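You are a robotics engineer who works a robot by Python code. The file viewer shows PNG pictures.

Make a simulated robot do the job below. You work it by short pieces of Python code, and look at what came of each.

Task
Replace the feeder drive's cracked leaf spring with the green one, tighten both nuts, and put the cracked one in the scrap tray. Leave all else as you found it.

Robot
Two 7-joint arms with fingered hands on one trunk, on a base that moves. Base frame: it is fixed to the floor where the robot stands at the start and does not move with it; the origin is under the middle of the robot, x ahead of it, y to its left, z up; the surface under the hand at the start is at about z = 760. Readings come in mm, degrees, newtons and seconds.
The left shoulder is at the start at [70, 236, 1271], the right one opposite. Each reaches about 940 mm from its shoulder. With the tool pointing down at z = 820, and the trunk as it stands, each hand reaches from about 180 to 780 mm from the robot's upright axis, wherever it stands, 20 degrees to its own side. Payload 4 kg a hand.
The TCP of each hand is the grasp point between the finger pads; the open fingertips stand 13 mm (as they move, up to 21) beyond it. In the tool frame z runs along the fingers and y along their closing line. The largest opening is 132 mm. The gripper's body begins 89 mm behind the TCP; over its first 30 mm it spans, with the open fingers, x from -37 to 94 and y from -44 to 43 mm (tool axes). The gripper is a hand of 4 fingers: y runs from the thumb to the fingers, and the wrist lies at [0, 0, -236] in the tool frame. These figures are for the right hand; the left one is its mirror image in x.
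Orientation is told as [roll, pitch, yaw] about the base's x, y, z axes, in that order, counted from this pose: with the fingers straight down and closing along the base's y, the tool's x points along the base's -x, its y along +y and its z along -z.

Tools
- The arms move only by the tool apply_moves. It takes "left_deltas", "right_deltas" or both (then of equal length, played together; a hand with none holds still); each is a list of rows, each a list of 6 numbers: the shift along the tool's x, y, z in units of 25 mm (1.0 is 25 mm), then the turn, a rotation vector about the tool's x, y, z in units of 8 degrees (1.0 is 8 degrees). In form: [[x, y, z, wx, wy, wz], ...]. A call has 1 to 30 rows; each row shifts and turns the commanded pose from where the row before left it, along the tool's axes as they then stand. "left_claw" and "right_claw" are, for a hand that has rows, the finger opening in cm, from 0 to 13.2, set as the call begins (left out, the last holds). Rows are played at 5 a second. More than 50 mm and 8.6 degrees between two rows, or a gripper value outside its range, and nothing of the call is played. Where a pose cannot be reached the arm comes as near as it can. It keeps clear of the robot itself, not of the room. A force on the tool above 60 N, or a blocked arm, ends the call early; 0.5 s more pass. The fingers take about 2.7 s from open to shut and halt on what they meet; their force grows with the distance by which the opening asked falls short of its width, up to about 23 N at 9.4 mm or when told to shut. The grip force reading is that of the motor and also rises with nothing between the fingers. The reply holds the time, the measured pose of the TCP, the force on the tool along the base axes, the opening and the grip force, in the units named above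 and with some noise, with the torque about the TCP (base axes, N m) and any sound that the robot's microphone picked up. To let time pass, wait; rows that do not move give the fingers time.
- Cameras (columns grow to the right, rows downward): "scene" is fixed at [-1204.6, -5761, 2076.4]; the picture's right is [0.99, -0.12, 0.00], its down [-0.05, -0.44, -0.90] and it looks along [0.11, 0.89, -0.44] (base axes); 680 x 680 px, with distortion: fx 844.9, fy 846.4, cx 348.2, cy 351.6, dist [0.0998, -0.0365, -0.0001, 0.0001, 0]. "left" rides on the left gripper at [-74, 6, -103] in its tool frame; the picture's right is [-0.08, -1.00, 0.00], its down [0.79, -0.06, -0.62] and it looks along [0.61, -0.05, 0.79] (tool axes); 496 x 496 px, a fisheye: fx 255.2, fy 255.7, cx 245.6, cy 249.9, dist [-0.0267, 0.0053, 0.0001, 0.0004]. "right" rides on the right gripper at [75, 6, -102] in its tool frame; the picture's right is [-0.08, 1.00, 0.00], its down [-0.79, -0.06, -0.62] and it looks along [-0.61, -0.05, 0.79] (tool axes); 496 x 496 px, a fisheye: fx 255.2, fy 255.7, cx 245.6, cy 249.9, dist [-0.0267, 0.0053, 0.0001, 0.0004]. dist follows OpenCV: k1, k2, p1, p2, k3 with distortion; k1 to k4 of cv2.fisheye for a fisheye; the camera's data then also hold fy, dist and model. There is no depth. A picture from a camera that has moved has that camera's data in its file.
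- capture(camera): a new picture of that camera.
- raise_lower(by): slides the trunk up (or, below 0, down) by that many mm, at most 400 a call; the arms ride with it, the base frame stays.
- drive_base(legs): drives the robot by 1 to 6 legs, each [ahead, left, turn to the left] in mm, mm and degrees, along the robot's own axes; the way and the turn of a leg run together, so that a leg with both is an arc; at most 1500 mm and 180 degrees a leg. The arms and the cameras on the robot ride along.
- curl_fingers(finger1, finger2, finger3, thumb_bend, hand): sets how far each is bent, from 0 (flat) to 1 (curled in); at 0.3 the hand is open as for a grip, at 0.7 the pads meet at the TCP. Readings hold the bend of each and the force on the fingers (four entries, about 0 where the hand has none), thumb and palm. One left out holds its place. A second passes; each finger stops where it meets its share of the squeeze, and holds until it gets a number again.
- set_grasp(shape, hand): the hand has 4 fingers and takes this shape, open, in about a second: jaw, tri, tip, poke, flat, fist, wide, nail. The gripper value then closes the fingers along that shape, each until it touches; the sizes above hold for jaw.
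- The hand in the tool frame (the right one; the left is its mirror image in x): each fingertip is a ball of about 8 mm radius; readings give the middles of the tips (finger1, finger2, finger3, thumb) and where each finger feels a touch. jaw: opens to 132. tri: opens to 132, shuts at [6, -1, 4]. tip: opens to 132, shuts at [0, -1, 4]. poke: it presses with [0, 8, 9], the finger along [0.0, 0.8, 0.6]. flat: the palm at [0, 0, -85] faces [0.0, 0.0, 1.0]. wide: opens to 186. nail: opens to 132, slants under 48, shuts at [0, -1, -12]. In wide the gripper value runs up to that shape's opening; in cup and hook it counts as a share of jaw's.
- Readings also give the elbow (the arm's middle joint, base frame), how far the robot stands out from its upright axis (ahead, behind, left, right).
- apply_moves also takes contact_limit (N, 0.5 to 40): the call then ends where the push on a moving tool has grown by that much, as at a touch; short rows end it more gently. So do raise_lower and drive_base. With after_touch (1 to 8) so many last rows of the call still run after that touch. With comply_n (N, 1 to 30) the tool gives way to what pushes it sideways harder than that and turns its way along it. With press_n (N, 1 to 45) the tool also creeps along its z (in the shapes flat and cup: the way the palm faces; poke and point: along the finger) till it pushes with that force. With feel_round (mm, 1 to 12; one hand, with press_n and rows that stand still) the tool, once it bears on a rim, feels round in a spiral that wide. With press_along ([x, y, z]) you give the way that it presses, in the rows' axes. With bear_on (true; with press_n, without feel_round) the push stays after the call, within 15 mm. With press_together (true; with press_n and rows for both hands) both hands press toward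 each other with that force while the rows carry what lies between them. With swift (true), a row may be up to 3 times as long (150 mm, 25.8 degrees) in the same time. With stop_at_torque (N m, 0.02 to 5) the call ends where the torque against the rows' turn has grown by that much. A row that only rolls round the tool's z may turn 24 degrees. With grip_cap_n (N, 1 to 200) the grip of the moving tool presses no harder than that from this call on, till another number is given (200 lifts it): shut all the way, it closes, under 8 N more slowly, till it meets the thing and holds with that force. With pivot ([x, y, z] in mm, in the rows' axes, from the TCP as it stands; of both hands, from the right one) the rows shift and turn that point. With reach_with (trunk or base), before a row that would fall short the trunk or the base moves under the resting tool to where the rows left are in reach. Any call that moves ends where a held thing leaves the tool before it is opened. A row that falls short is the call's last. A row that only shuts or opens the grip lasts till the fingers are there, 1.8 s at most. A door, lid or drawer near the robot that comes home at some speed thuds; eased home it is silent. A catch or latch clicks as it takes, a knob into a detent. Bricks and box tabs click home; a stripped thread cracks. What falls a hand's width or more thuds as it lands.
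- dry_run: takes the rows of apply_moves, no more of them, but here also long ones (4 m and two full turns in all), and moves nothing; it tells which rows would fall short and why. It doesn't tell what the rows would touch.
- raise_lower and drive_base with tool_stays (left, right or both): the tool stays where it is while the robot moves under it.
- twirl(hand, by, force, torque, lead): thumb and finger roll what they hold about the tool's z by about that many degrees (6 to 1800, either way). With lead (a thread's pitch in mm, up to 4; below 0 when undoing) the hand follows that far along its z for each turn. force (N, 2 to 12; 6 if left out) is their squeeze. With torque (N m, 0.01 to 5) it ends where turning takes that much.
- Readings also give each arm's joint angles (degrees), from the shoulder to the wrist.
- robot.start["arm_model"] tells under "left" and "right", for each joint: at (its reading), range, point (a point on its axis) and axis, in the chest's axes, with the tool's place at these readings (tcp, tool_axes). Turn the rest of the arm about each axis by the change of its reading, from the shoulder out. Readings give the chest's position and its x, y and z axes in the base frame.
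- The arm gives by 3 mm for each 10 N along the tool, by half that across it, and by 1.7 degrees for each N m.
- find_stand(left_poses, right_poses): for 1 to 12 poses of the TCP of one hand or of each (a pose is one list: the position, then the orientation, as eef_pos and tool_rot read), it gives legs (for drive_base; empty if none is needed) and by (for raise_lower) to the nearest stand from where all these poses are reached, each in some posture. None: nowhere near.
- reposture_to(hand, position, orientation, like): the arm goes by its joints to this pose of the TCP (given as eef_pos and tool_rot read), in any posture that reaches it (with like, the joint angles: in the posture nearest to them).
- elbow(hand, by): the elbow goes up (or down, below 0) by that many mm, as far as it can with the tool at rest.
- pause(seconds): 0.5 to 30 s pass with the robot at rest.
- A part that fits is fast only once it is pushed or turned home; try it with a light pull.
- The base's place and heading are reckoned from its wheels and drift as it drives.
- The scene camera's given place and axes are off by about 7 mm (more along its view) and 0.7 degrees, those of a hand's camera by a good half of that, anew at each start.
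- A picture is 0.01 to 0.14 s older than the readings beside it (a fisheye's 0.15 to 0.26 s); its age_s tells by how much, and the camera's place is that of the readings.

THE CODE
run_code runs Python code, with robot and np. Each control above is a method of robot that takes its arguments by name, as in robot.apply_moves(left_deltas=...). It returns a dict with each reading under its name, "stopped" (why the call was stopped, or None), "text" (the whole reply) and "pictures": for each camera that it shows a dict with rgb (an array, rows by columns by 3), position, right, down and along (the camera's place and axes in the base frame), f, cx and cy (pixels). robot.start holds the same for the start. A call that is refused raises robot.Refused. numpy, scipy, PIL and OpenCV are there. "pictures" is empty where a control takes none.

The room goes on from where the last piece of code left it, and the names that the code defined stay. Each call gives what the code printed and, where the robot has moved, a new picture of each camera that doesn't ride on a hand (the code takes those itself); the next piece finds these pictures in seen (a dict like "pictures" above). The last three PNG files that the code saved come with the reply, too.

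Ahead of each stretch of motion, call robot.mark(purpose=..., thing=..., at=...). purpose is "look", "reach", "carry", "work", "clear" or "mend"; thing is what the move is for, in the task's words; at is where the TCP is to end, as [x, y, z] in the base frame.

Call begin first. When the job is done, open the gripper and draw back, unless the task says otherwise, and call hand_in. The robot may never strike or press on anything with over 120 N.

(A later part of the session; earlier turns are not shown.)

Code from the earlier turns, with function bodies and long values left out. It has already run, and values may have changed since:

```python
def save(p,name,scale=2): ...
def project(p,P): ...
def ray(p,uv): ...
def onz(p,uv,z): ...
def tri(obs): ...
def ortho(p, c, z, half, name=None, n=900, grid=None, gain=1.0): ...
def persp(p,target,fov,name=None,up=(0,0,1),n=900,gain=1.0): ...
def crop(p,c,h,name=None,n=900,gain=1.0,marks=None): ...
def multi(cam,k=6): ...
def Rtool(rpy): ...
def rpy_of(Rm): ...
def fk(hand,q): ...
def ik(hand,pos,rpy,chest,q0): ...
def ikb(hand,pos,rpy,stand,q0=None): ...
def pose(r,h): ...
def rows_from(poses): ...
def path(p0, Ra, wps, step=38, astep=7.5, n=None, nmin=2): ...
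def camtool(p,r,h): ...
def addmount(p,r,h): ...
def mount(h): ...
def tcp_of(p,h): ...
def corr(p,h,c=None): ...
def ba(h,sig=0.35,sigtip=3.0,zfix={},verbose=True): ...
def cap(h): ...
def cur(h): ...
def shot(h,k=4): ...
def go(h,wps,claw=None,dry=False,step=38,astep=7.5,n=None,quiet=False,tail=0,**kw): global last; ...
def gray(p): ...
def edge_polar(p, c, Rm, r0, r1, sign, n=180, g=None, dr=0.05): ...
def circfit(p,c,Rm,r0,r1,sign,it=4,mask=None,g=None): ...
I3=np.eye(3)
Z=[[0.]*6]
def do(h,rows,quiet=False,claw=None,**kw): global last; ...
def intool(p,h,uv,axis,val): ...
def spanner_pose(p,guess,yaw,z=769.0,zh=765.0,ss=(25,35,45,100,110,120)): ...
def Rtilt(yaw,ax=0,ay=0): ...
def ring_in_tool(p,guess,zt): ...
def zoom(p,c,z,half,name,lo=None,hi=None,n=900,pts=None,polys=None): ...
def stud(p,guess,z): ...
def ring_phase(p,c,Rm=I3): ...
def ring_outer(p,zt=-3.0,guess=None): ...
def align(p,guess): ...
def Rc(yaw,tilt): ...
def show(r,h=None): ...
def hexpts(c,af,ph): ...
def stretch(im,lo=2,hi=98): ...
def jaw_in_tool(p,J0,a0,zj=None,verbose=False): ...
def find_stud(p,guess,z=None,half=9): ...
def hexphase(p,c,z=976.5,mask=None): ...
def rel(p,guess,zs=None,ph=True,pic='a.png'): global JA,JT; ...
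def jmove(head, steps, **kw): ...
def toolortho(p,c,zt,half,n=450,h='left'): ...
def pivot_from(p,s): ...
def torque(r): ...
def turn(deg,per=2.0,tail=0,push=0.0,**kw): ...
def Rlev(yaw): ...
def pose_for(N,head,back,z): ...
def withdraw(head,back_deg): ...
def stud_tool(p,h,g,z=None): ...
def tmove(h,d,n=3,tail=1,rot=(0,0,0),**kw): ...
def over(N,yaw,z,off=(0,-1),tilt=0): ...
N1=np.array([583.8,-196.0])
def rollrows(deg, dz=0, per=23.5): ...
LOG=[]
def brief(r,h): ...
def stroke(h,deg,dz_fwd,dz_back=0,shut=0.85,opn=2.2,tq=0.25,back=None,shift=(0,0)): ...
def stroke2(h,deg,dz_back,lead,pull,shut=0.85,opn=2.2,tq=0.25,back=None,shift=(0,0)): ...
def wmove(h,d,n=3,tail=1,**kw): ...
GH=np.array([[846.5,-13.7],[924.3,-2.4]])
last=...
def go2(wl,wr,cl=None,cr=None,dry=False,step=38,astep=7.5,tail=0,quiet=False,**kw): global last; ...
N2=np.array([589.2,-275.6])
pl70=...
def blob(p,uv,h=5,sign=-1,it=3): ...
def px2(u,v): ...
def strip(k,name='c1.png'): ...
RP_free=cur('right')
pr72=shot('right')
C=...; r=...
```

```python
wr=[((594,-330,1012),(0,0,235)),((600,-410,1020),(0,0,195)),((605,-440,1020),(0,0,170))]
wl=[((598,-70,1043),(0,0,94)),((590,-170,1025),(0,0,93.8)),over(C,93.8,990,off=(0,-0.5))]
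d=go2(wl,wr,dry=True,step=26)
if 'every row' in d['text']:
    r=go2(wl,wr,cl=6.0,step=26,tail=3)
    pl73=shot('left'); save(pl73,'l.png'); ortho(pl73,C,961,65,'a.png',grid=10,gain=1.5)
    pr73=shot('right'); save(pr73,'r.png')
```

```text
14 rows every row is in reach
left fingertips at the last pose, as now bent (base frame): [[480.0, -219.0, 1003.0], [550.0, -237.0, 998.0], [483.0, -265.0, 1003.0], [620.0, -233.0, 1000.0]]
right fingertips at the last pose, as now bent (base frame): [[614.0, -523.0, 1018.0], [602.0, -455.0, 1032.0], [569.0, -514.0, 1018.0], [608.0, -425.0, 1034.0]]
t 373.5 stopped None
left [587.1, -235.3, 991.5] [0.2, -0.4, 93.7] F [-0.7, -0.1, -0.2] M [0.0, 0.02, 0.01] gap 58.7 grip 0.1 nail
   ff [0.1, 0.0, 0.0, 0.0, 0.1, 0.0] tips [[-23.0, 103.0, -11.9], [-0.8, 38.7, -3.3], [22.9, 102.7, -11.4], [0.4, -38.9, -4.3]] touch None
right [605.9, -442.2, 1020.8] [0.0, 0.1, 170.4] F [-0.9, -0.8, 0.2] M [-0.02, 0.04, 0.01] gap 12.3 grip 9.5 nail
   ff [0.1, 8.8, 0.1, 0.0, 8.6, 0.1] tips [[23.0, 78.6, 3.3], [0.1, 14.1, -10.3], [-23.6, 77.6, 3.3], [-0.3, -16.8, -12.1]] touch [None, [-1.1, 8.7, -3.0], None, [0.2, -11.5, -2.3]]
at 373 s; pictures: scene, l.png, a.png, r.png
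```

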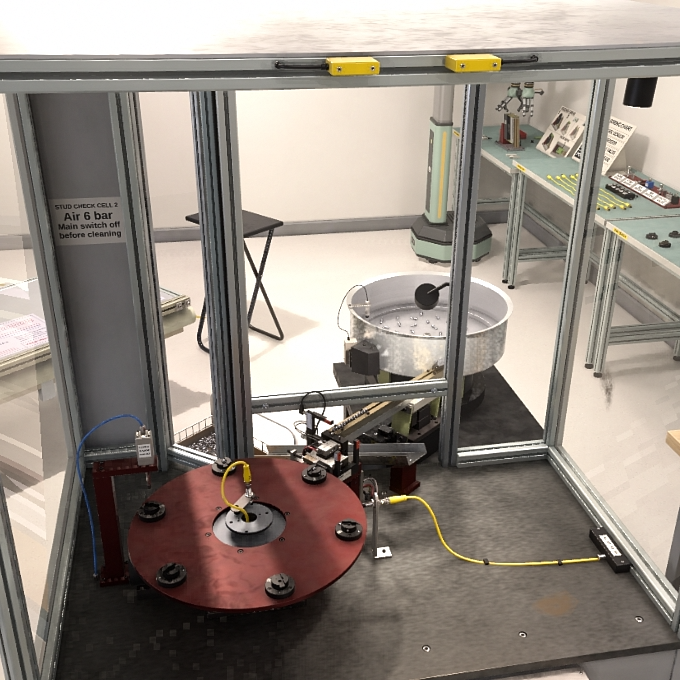

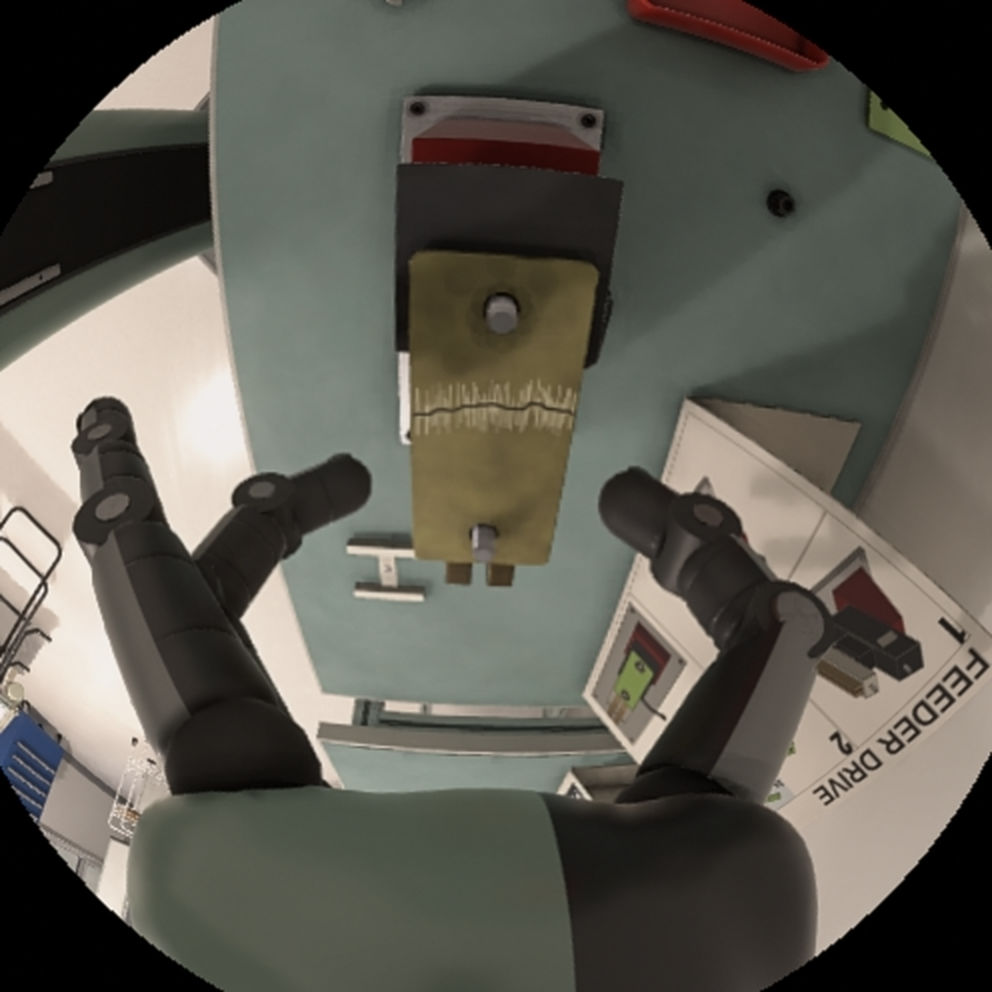

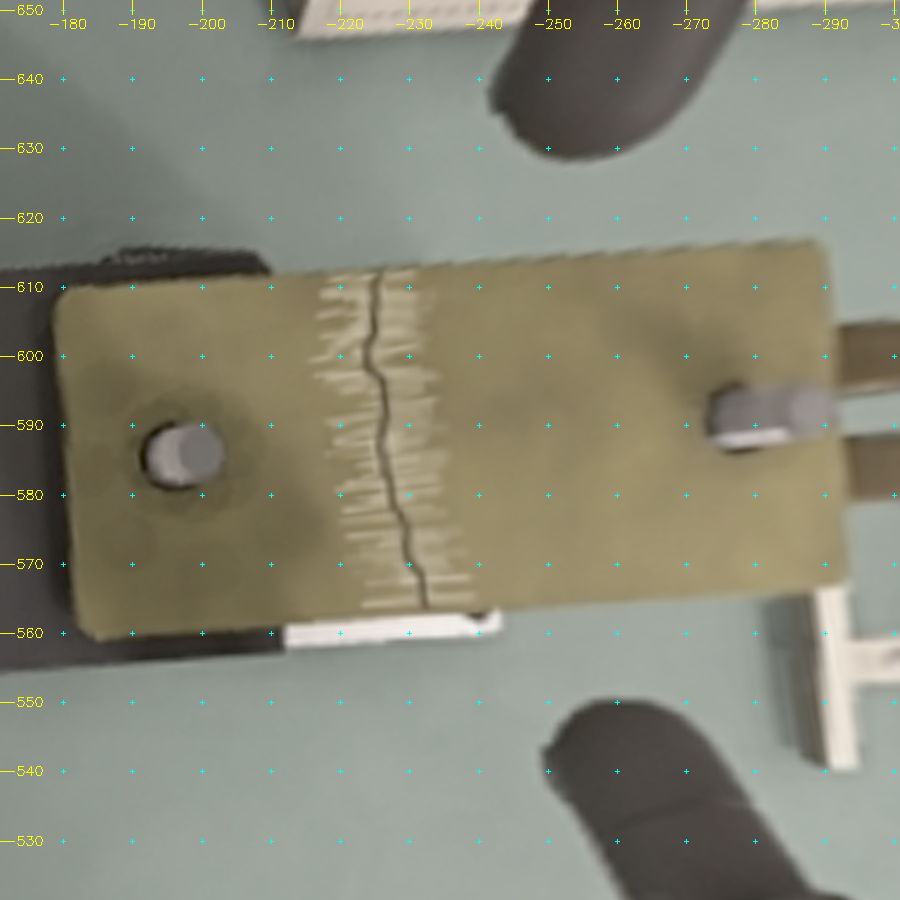

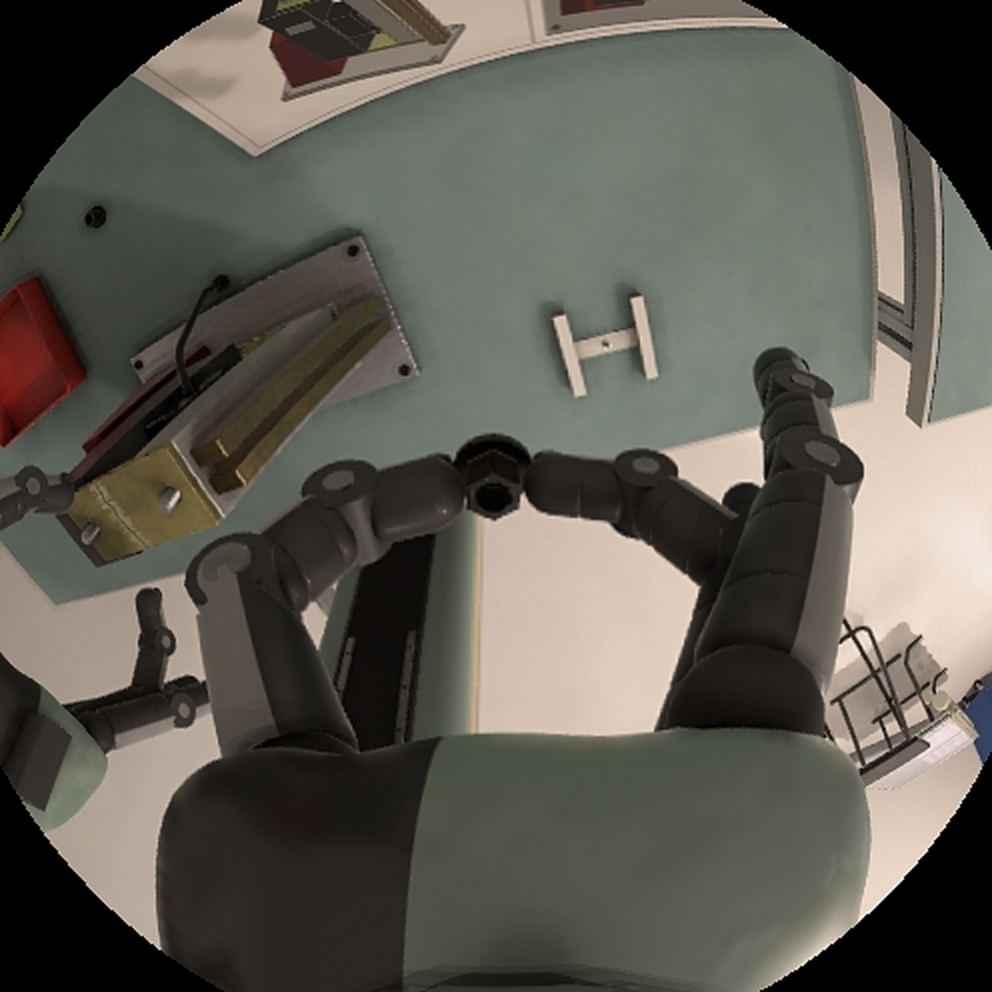

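```python
def circ(p,g,z,r0,r1,sgn): 
    c,rad,_=circfit(p,(g[0],g[1],z),I3,r0,r1,sgn); return c,rad
t,Rm=tcp_of(pl73,'left'); print(t,rpy_of(Rm))
ortho(pl73,N1,975.2,12,'a.png',grid=2,gain=1.3); ortho(pl73,N2,975.2,12,'b.png',grid=2,gain=1.3)
cs=Rm.T@(np.array([587.8,-235.8,961])-t); print(cs)
r=tmove('left',(cs[0]*0.5,cs[1]+0.2,(t[2]+991.5)/2-951.8),n=6,tail=3,contact_limit=3)
pl74=shot('left'); save(pl74,'l.png')
```

```text
[ 586.2  -234.48  991.61] [ 0.19 -0.2  93.7 ]
[ 1.52 -1.61 30.6 ]
t 375.9 stopped None
left [586.9, -235.3, 950.6] [0.2, -0.4, 93.7] F [0.3, -0.4, 0.1] M [0.04, 0.05, 0.0] gap 58.7 grip 0.1 nail
   ff [0.0, 0.0, 0.0, 0.0, 0.1, 0.0] tips [[-23.0, 103.0, -11.9], [-0.8, 38.7, -3.3], [22.9, 102.7, -11.4], [0.4, -38.9, -4.3]] touch None
   cur [ 587.64 -234.47  950.86] [ 0.16 -0.31 93.7 ]
at 376 s; pictures: scene, a.png, b.png, l.png
```

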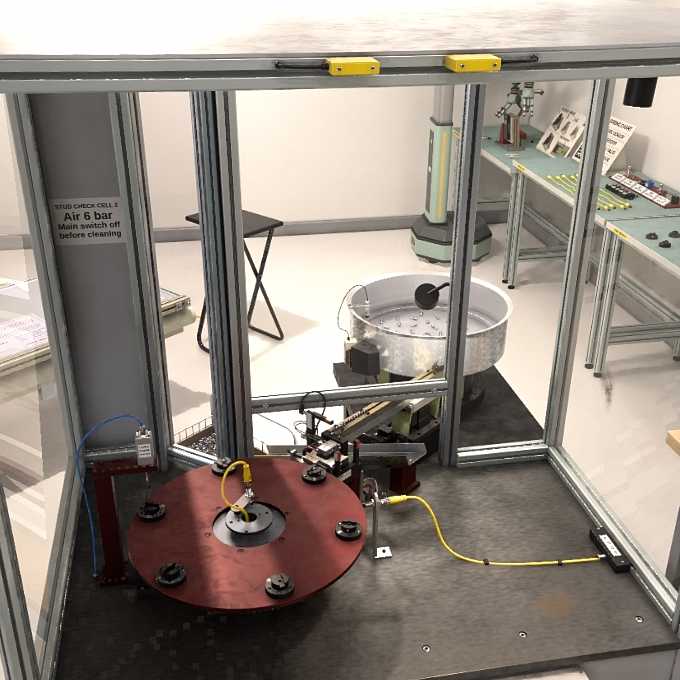

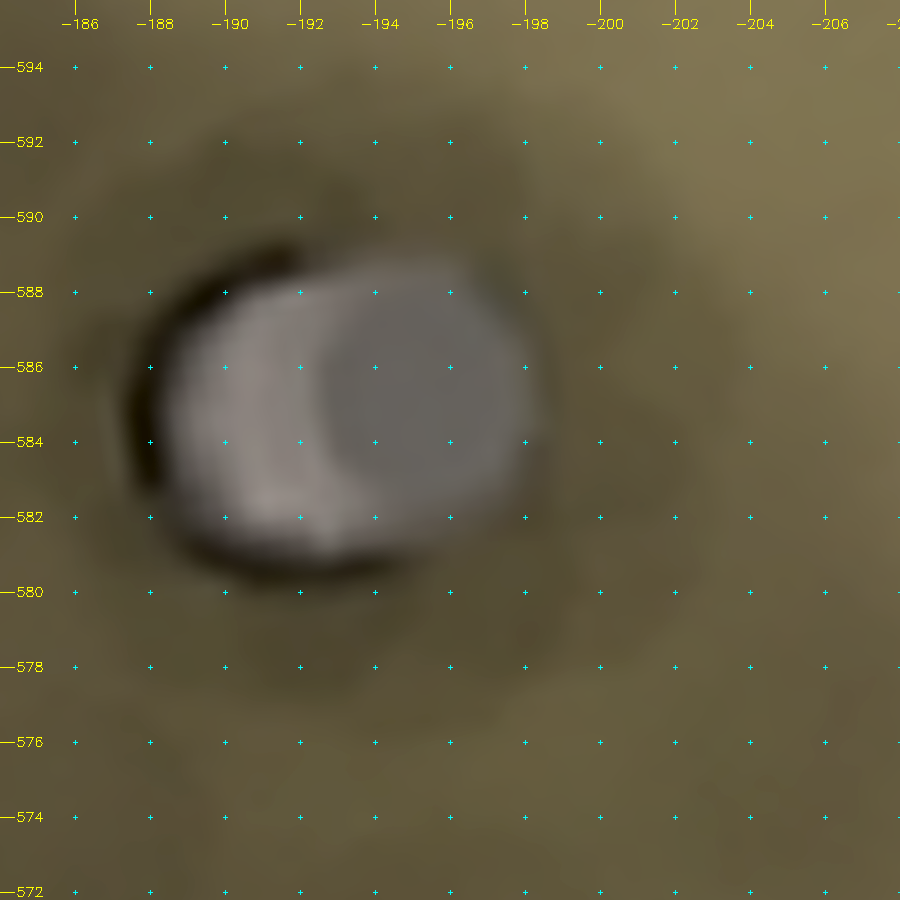

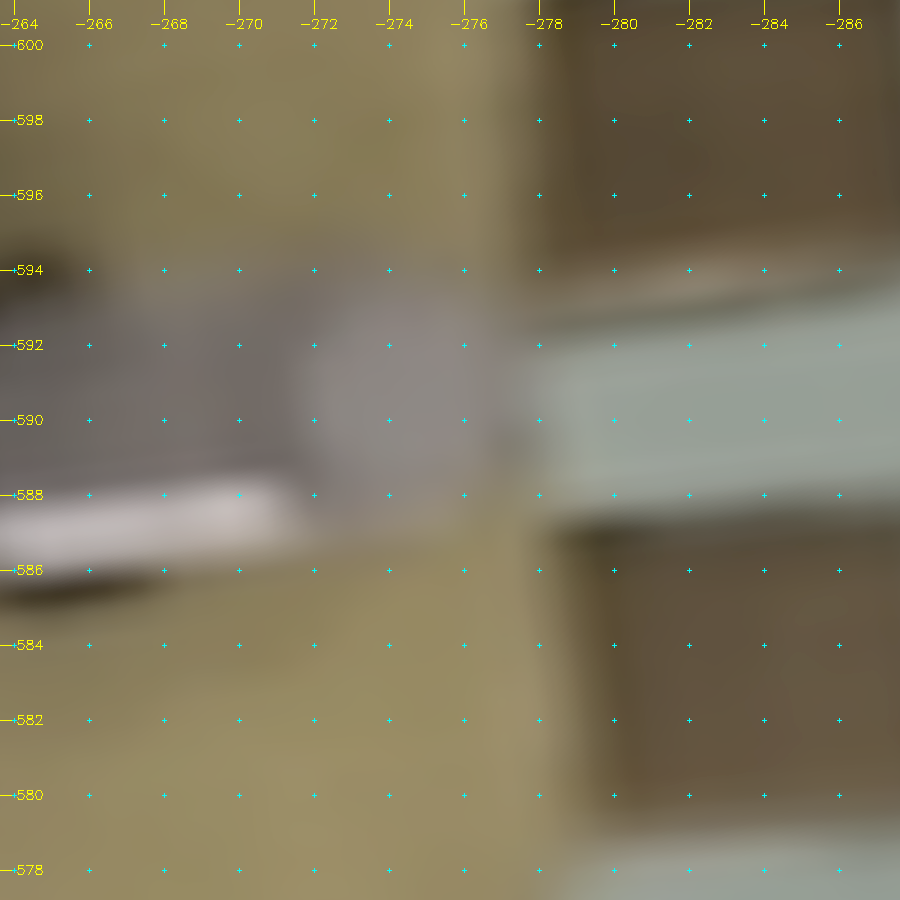

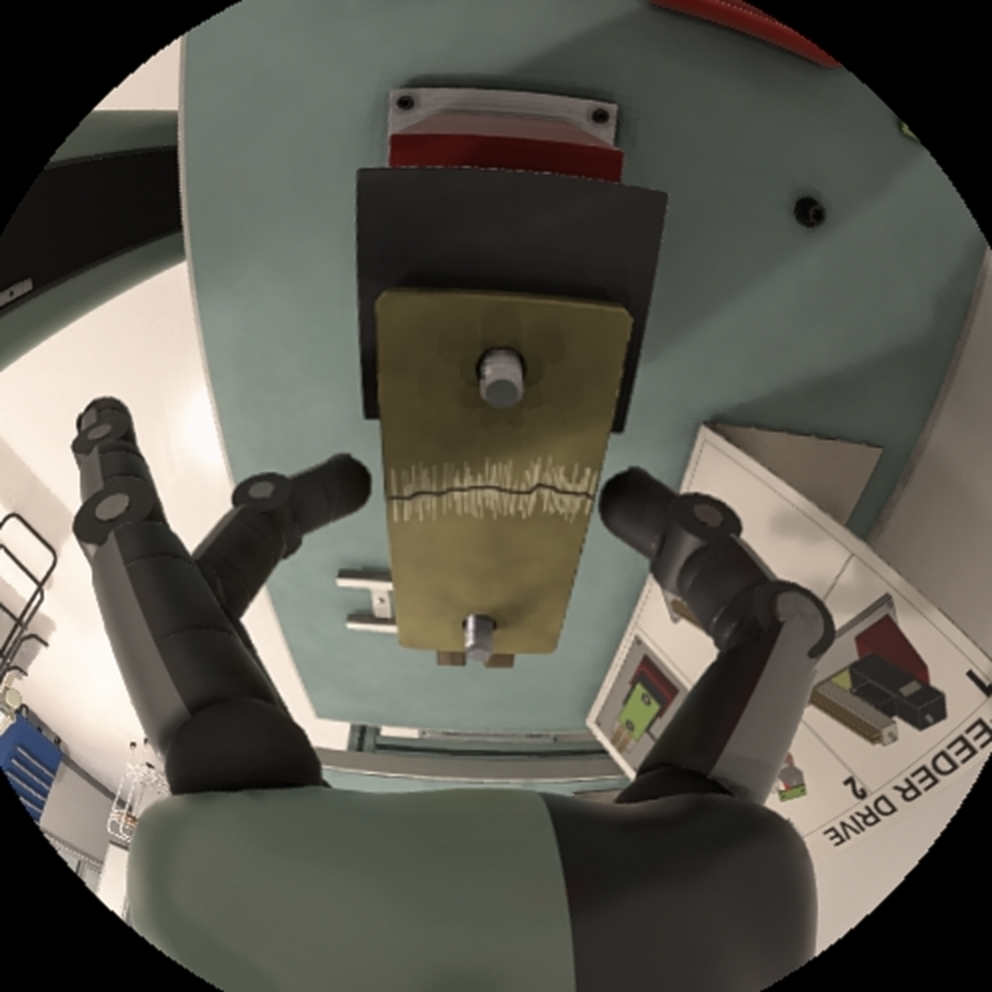

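```python
r=do('left',[[0,-0.8/25,0,0,0,0]]+Z*4,claw=4.3)
pl75=shot('left'); save(pl75,'l.png'); crop(pl75,(245,250),90,'c1.png',gain=1.5);
```

```text
t 378.0 stopped None
left [587.4, -235.3, 950.5] [0.2, -0.4, 93.7] F [-1.0, -0.3, 0.3] M [0.0, -0.04, -0.04] gap 45.6 grip 6.9 nail
   ff [0.0, 7.3, 0.0, 0.0, 5.9, 0.0] tips [[-23.4, 86.9, 0.1], [-0.7, 29.7, -10.5], [23.1, 86.4, 0.1], [0.3, -32.9, -12.0]] touch [None, [0.5, 24.2, -9.5], None, [0.3, -26.3, -12.1]]
   cur [ 588.   -234.47  950.86] [ 0.13 -0.32 93.71]
at 378 s; pictures: scene, l.png, c1.png
```

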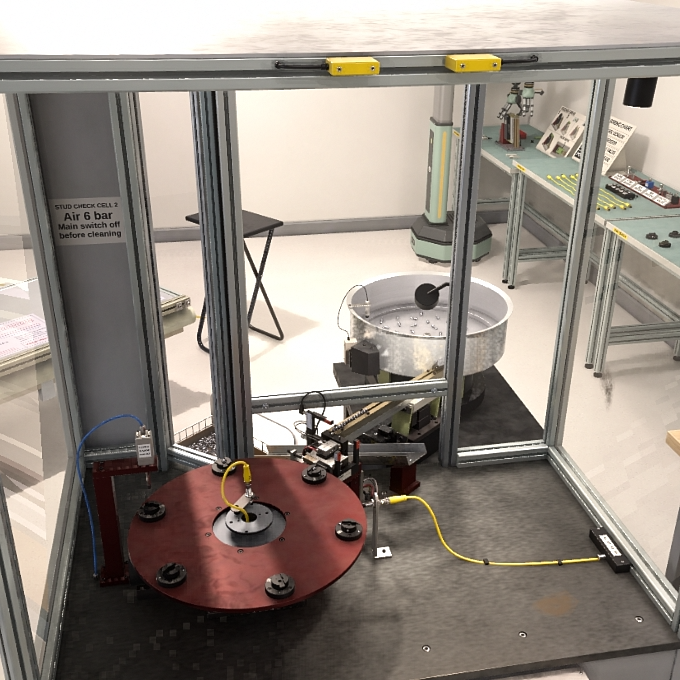

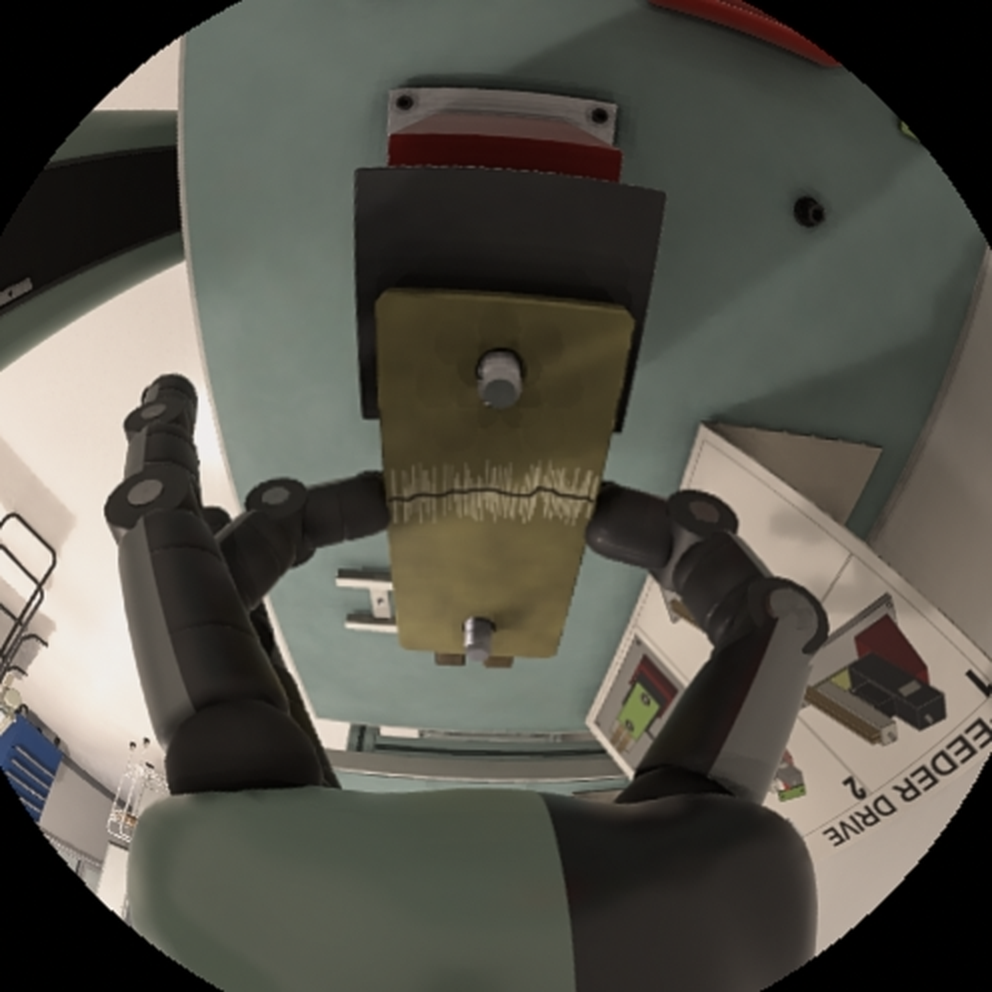

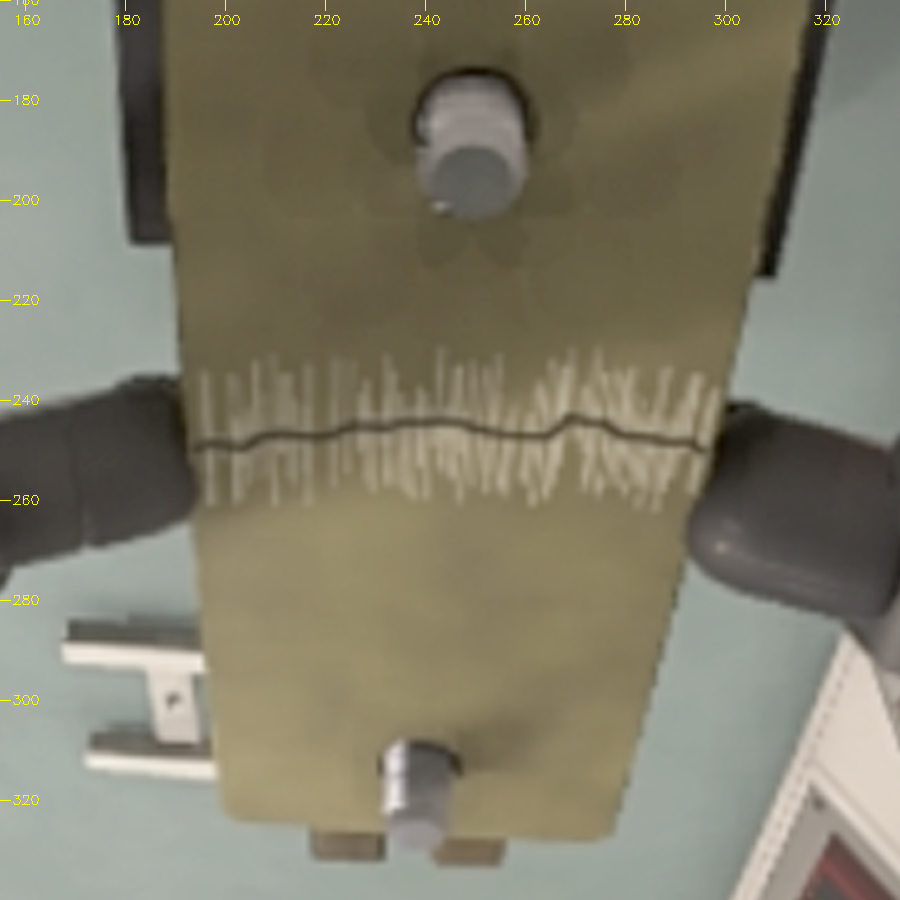

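```python
robot.mark(purpose='carry',thing='cracked leaf spring',at=[696,72,796])
r=do('left',[[0,0,-d/25,0,0,0] for d in (2,3,4,4,5,6,6)]+Z*2,contact_limit=6)
pl76=shot('left'); save(pl76,'l.png')
ortho(pl70,(700,72),763,110,'a.png',grid=20); ortho(pl70,(700,72),795,110,'b.png',grid=20);
```

```text
t 380.4 stopped None
left [587.0, -235.1, 979.9] [0.2, -0.4, 93.7] F [0.1, 0.4, -0.5] M [0.04, 0.0, -0.02] gap 44.9 grip 5.0 nail
   ff [0.0, 6.1, 0.1, 0.0, 6.1, 0.0] tips [[-22.7, 78.3, 3.2], [-0.7, 29.7, -10.5], [23.0, 85.8, 0.4], [0.3, -32.9, -12.0]] touch [None, [0.2, 23.8, -9.9], None, [-0.1, -25.8, -12.0]]
   cur [ 586.92 -235.72  980.12] [ 0.29 -0.25 93.71]
at 380 s; pictures: scene, l.png, a.png, b.png
```

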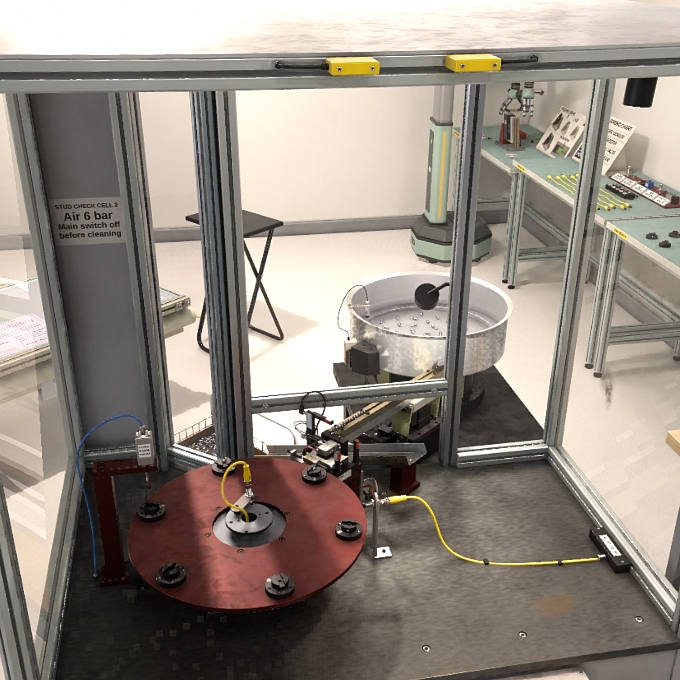

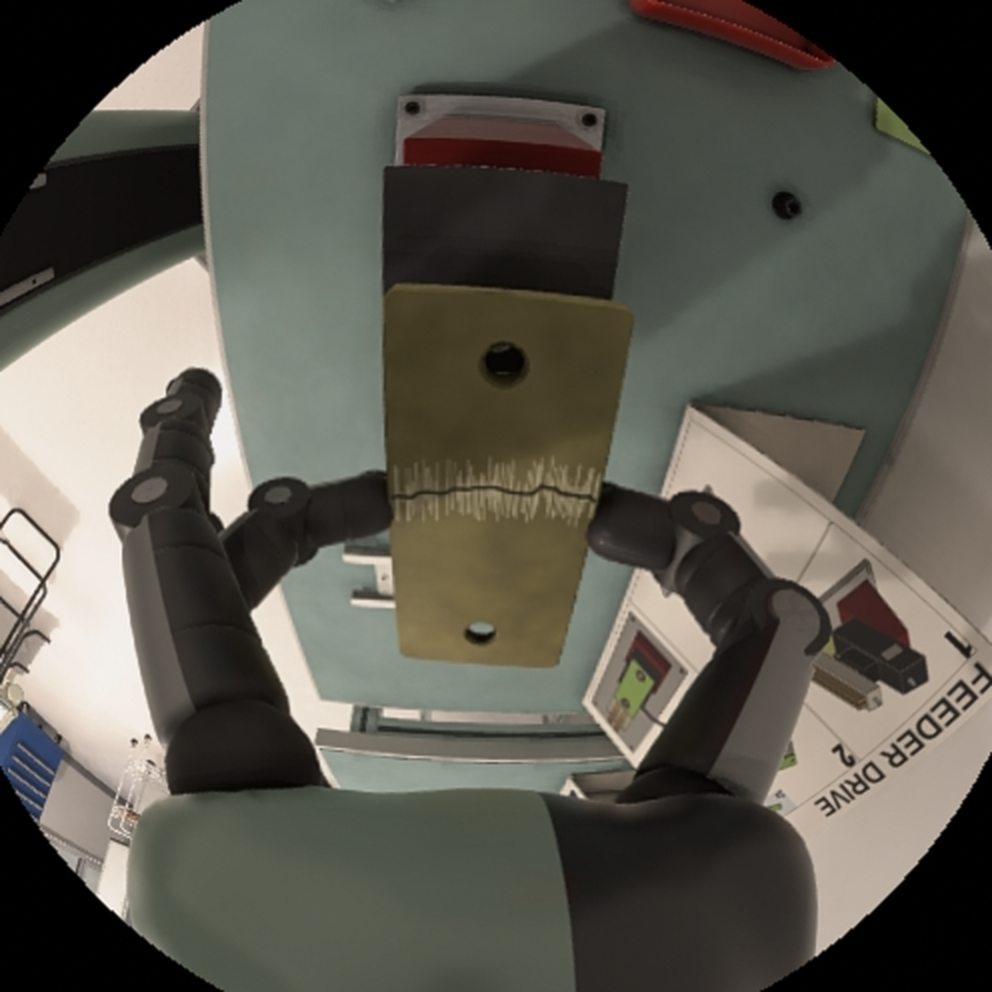

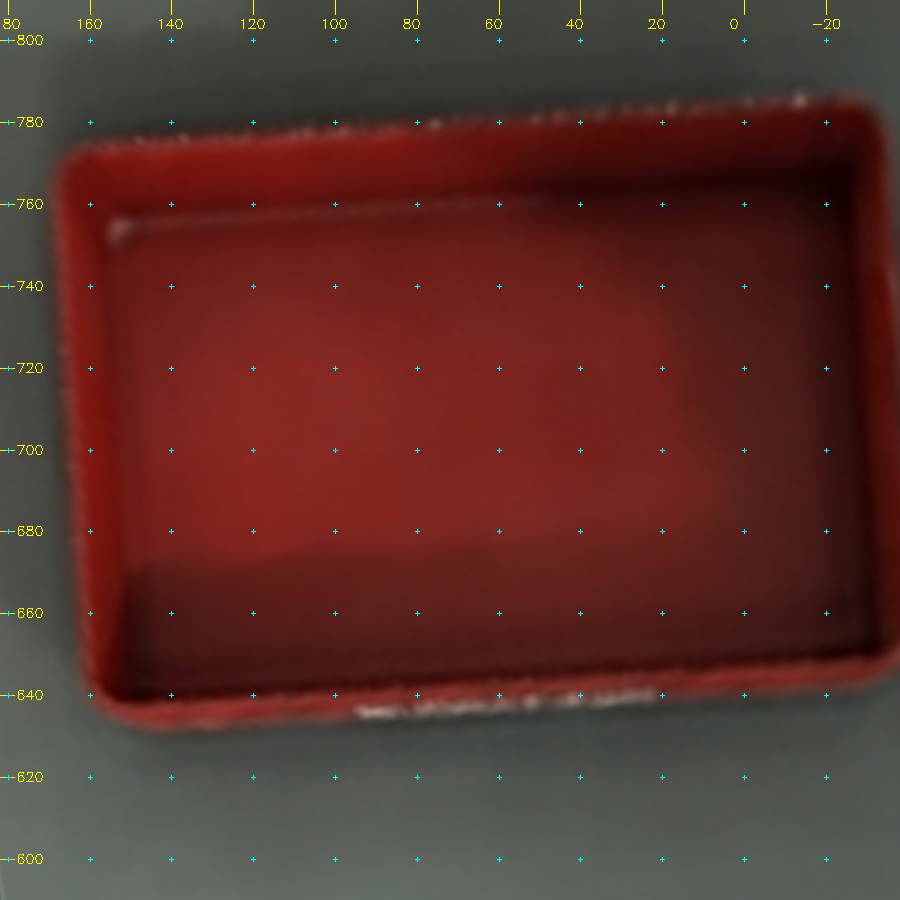

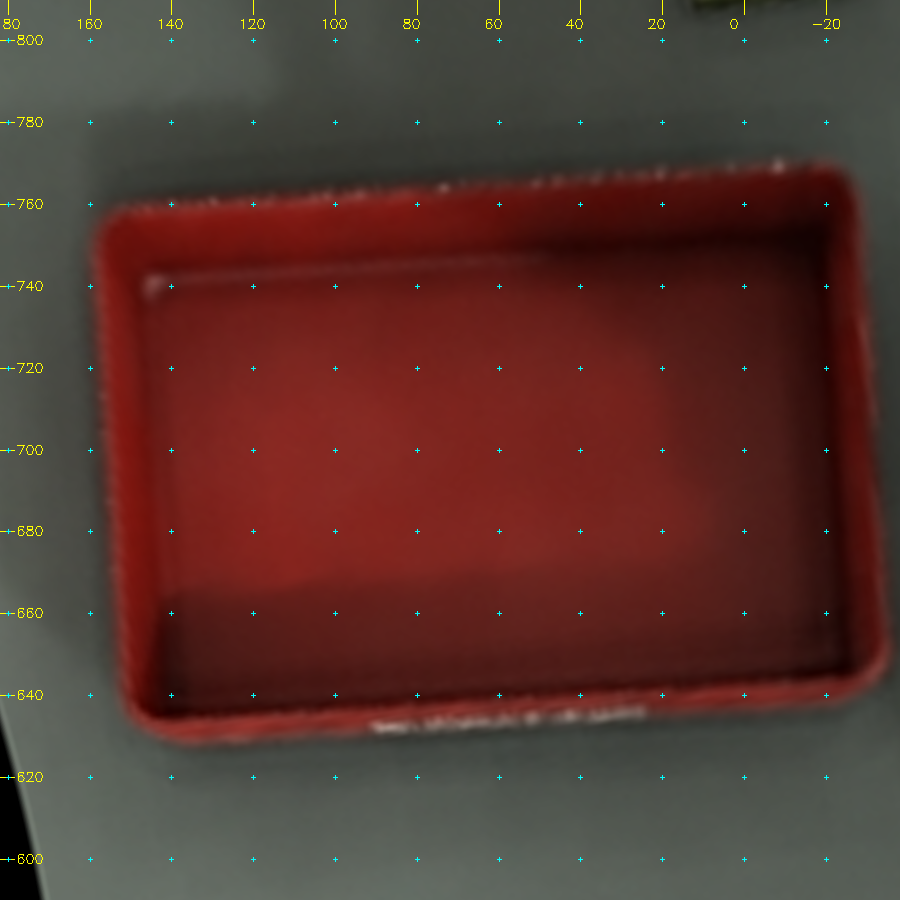

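```python
Rp=Rtool((0,0,93.6))
r=go('left',[((600,-170,992),Rp),((655,-30,975),Rp),((696,55,890),Rp),((697,62,812),Rp)],step=26,quiet=True); brief(r,'left')
if not r['stopped'] and r['left_finger forces'][1]>3:
    r=wmove('left',(0,0,-17),n=5,tail=1,contact_limit=2)
pl77=shot('left'); save(pl77,'l.png')
```

```text
t 385.4 None [697.3, 60.0, 813.3] 93.6 F [0.5, 0.0, -0.8] Mz -0.01 gap 45.1 ff 5.0 5.0 [-0.2, 24.0, -10.1] [-0.3, -26.4, -12.7] 
t 386.8 stopped None
left [698.2, 61.1, 794.9] [-0.2, -0.1, 93.6] F [-0.1, -0.6, -0.8] M [-0.02, 0.01, -0.05] gap 45.1 grip 5.2 nail
   ff [0.1, 5.0, 0.1, 0.1, 5.0, 0.0] tips [[-23.1, 80.0, 2.6], [-0.7, 29.7, -10.5], [23.0, 80.5, 3.3], [0.3, -32.9, -12.0]] touch [None, [-0.2, 24.1, -9.5], None, [-0.1, -26.0, -11.8]]
   cur [696.16  61.44 794.4 ] [-0.09  0.01 93.65]
at 387 s; pictures: scene, l.png
```

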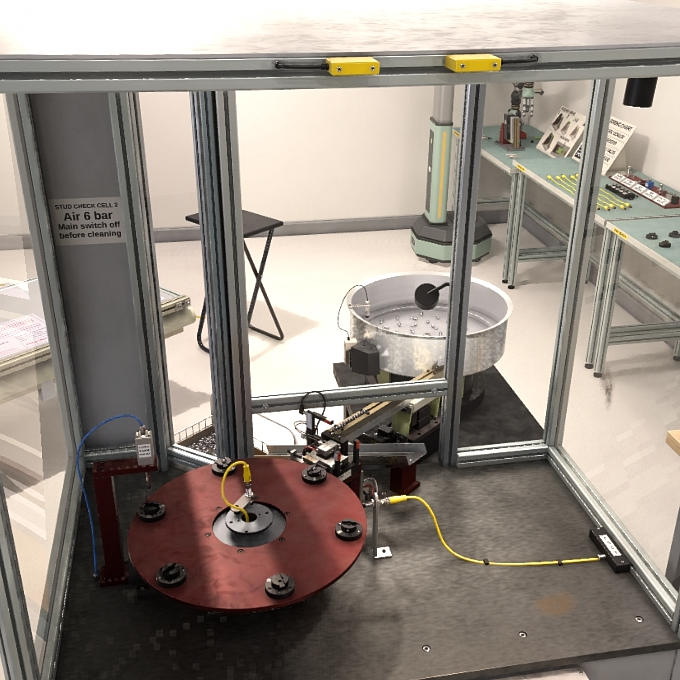

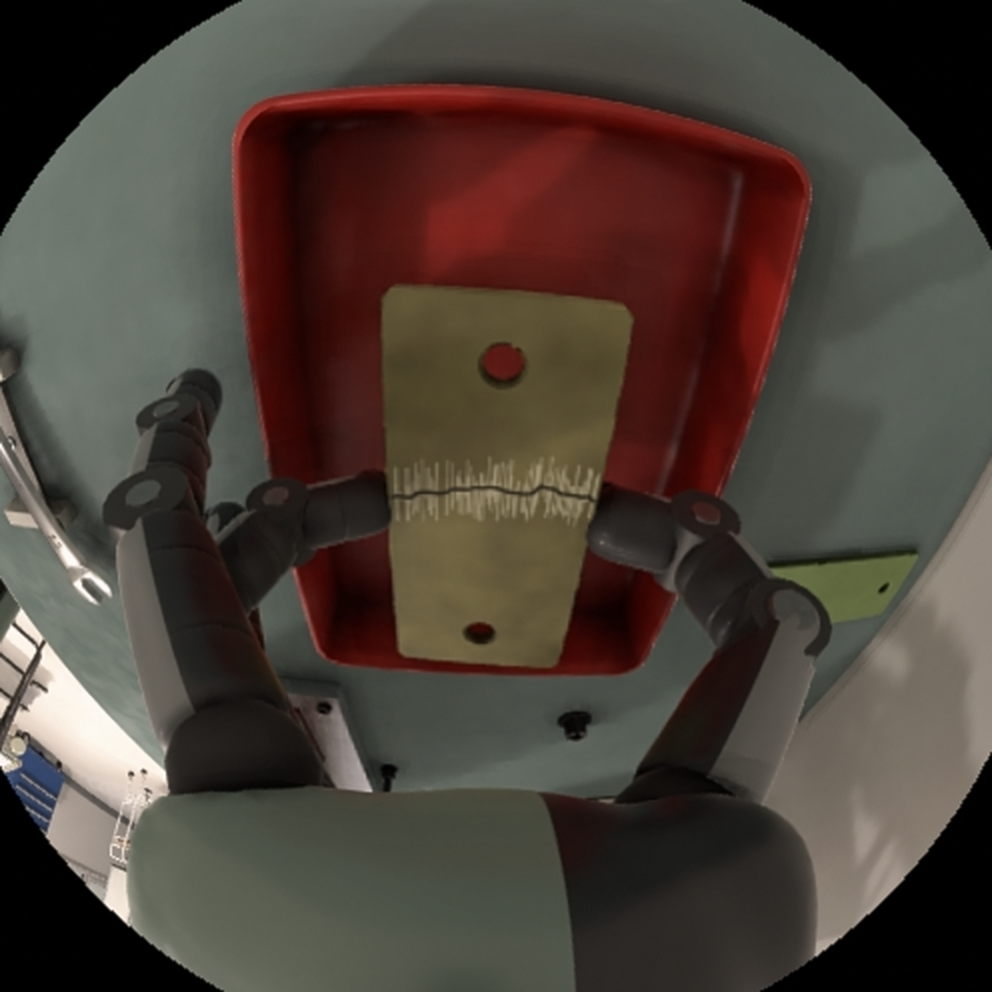

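```python
robot.mark(purpose='clear',thing='cracked leaf spring',at=[700,60,830])
r=do('left',Z*2+[[0,0,-d/25,0,0,0] for d in (3,10,16)],claw=5.6,quiet=True); brief(r,'left')
pl78=shot('left'); save(pl78,'l0.png')
GC=GH.mean(0); GY=np.degrees(np.arctan2(*(GH[1]-GH[0])[::-1]))+180; print(GC,GY)
robot.mark(purpose='reach',thing='green leaf spring',at=[float(GC[0]),float(GC[1]),757])
w=[((780,35,860),(0,0,135)),over(GC,GY,850,off=(0,-1.2))]
d=go('left',w,dry=True,step=30)
if 'every row' in d['text']:
    r=go('left',w,claw=4.9,step=30,tail=3)
    pl79=shot('left'); save(pl79,'l.png'); ortho(pl79,GC,764.4,70,'b.png',grid=10,gain=1.3)
    go('left',[over(GC,GY,755,off=(0,-1.2))],dry=True); print(r['left_joint angles'],r['chest position'])
```

```text
t 389.3 None [696.4, 61.4, 824.8] 93.6 F [0.1, -0.3, 0.0] Mz -0.02 gap 56.1 ff 0.0 0.0 None None 
[885.4   -8.05] 188.26409116075203
15 rows every row is in reach
left fingertips at the last pose, as now bent (base frame): [[879.0, -114.0, 864.0], [892.0, -46.0, 856.0], [924.0, -104.0, 859.0], [882.0, 27.0, 858.0]]
t 393.8 stopped None
left [887.3, -10.7, 850.6] [0.2, -0.2, -171.7] F [-0.7, -0.9, -0.2] M [0.0, -0.02, 0.0] gap 49.2 grip 0.0 nail
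   ff [0.1, 0.0, 0.1, 0.0, 0.1, 0.0] tips [[-22.5, 102.7, -12.3], [0.1, 32.2, -10.4], [23.1, 100.7, -10.8], [0.6, -33.7, -11.2]] touch None
   cur [885.05 -10.48 851.63] [   0.28   -0.26 -171.67]
5 rows every row is in reach
left fingertips at the last pose, as now bent (base frame): [[880.0, -114.0, 766.0], [892.0, -40.0, 765.0], [925.0, -105.0, 765.0], [883.0, 25.0, 767.0]]
[74.9, 11.9, -103.7, 41.7, -67.6, 2.6, 40.2] [244.5, -183.7, 1371.3]
at 394 s; pictures: scene, l0.png, l.png, b.png
```

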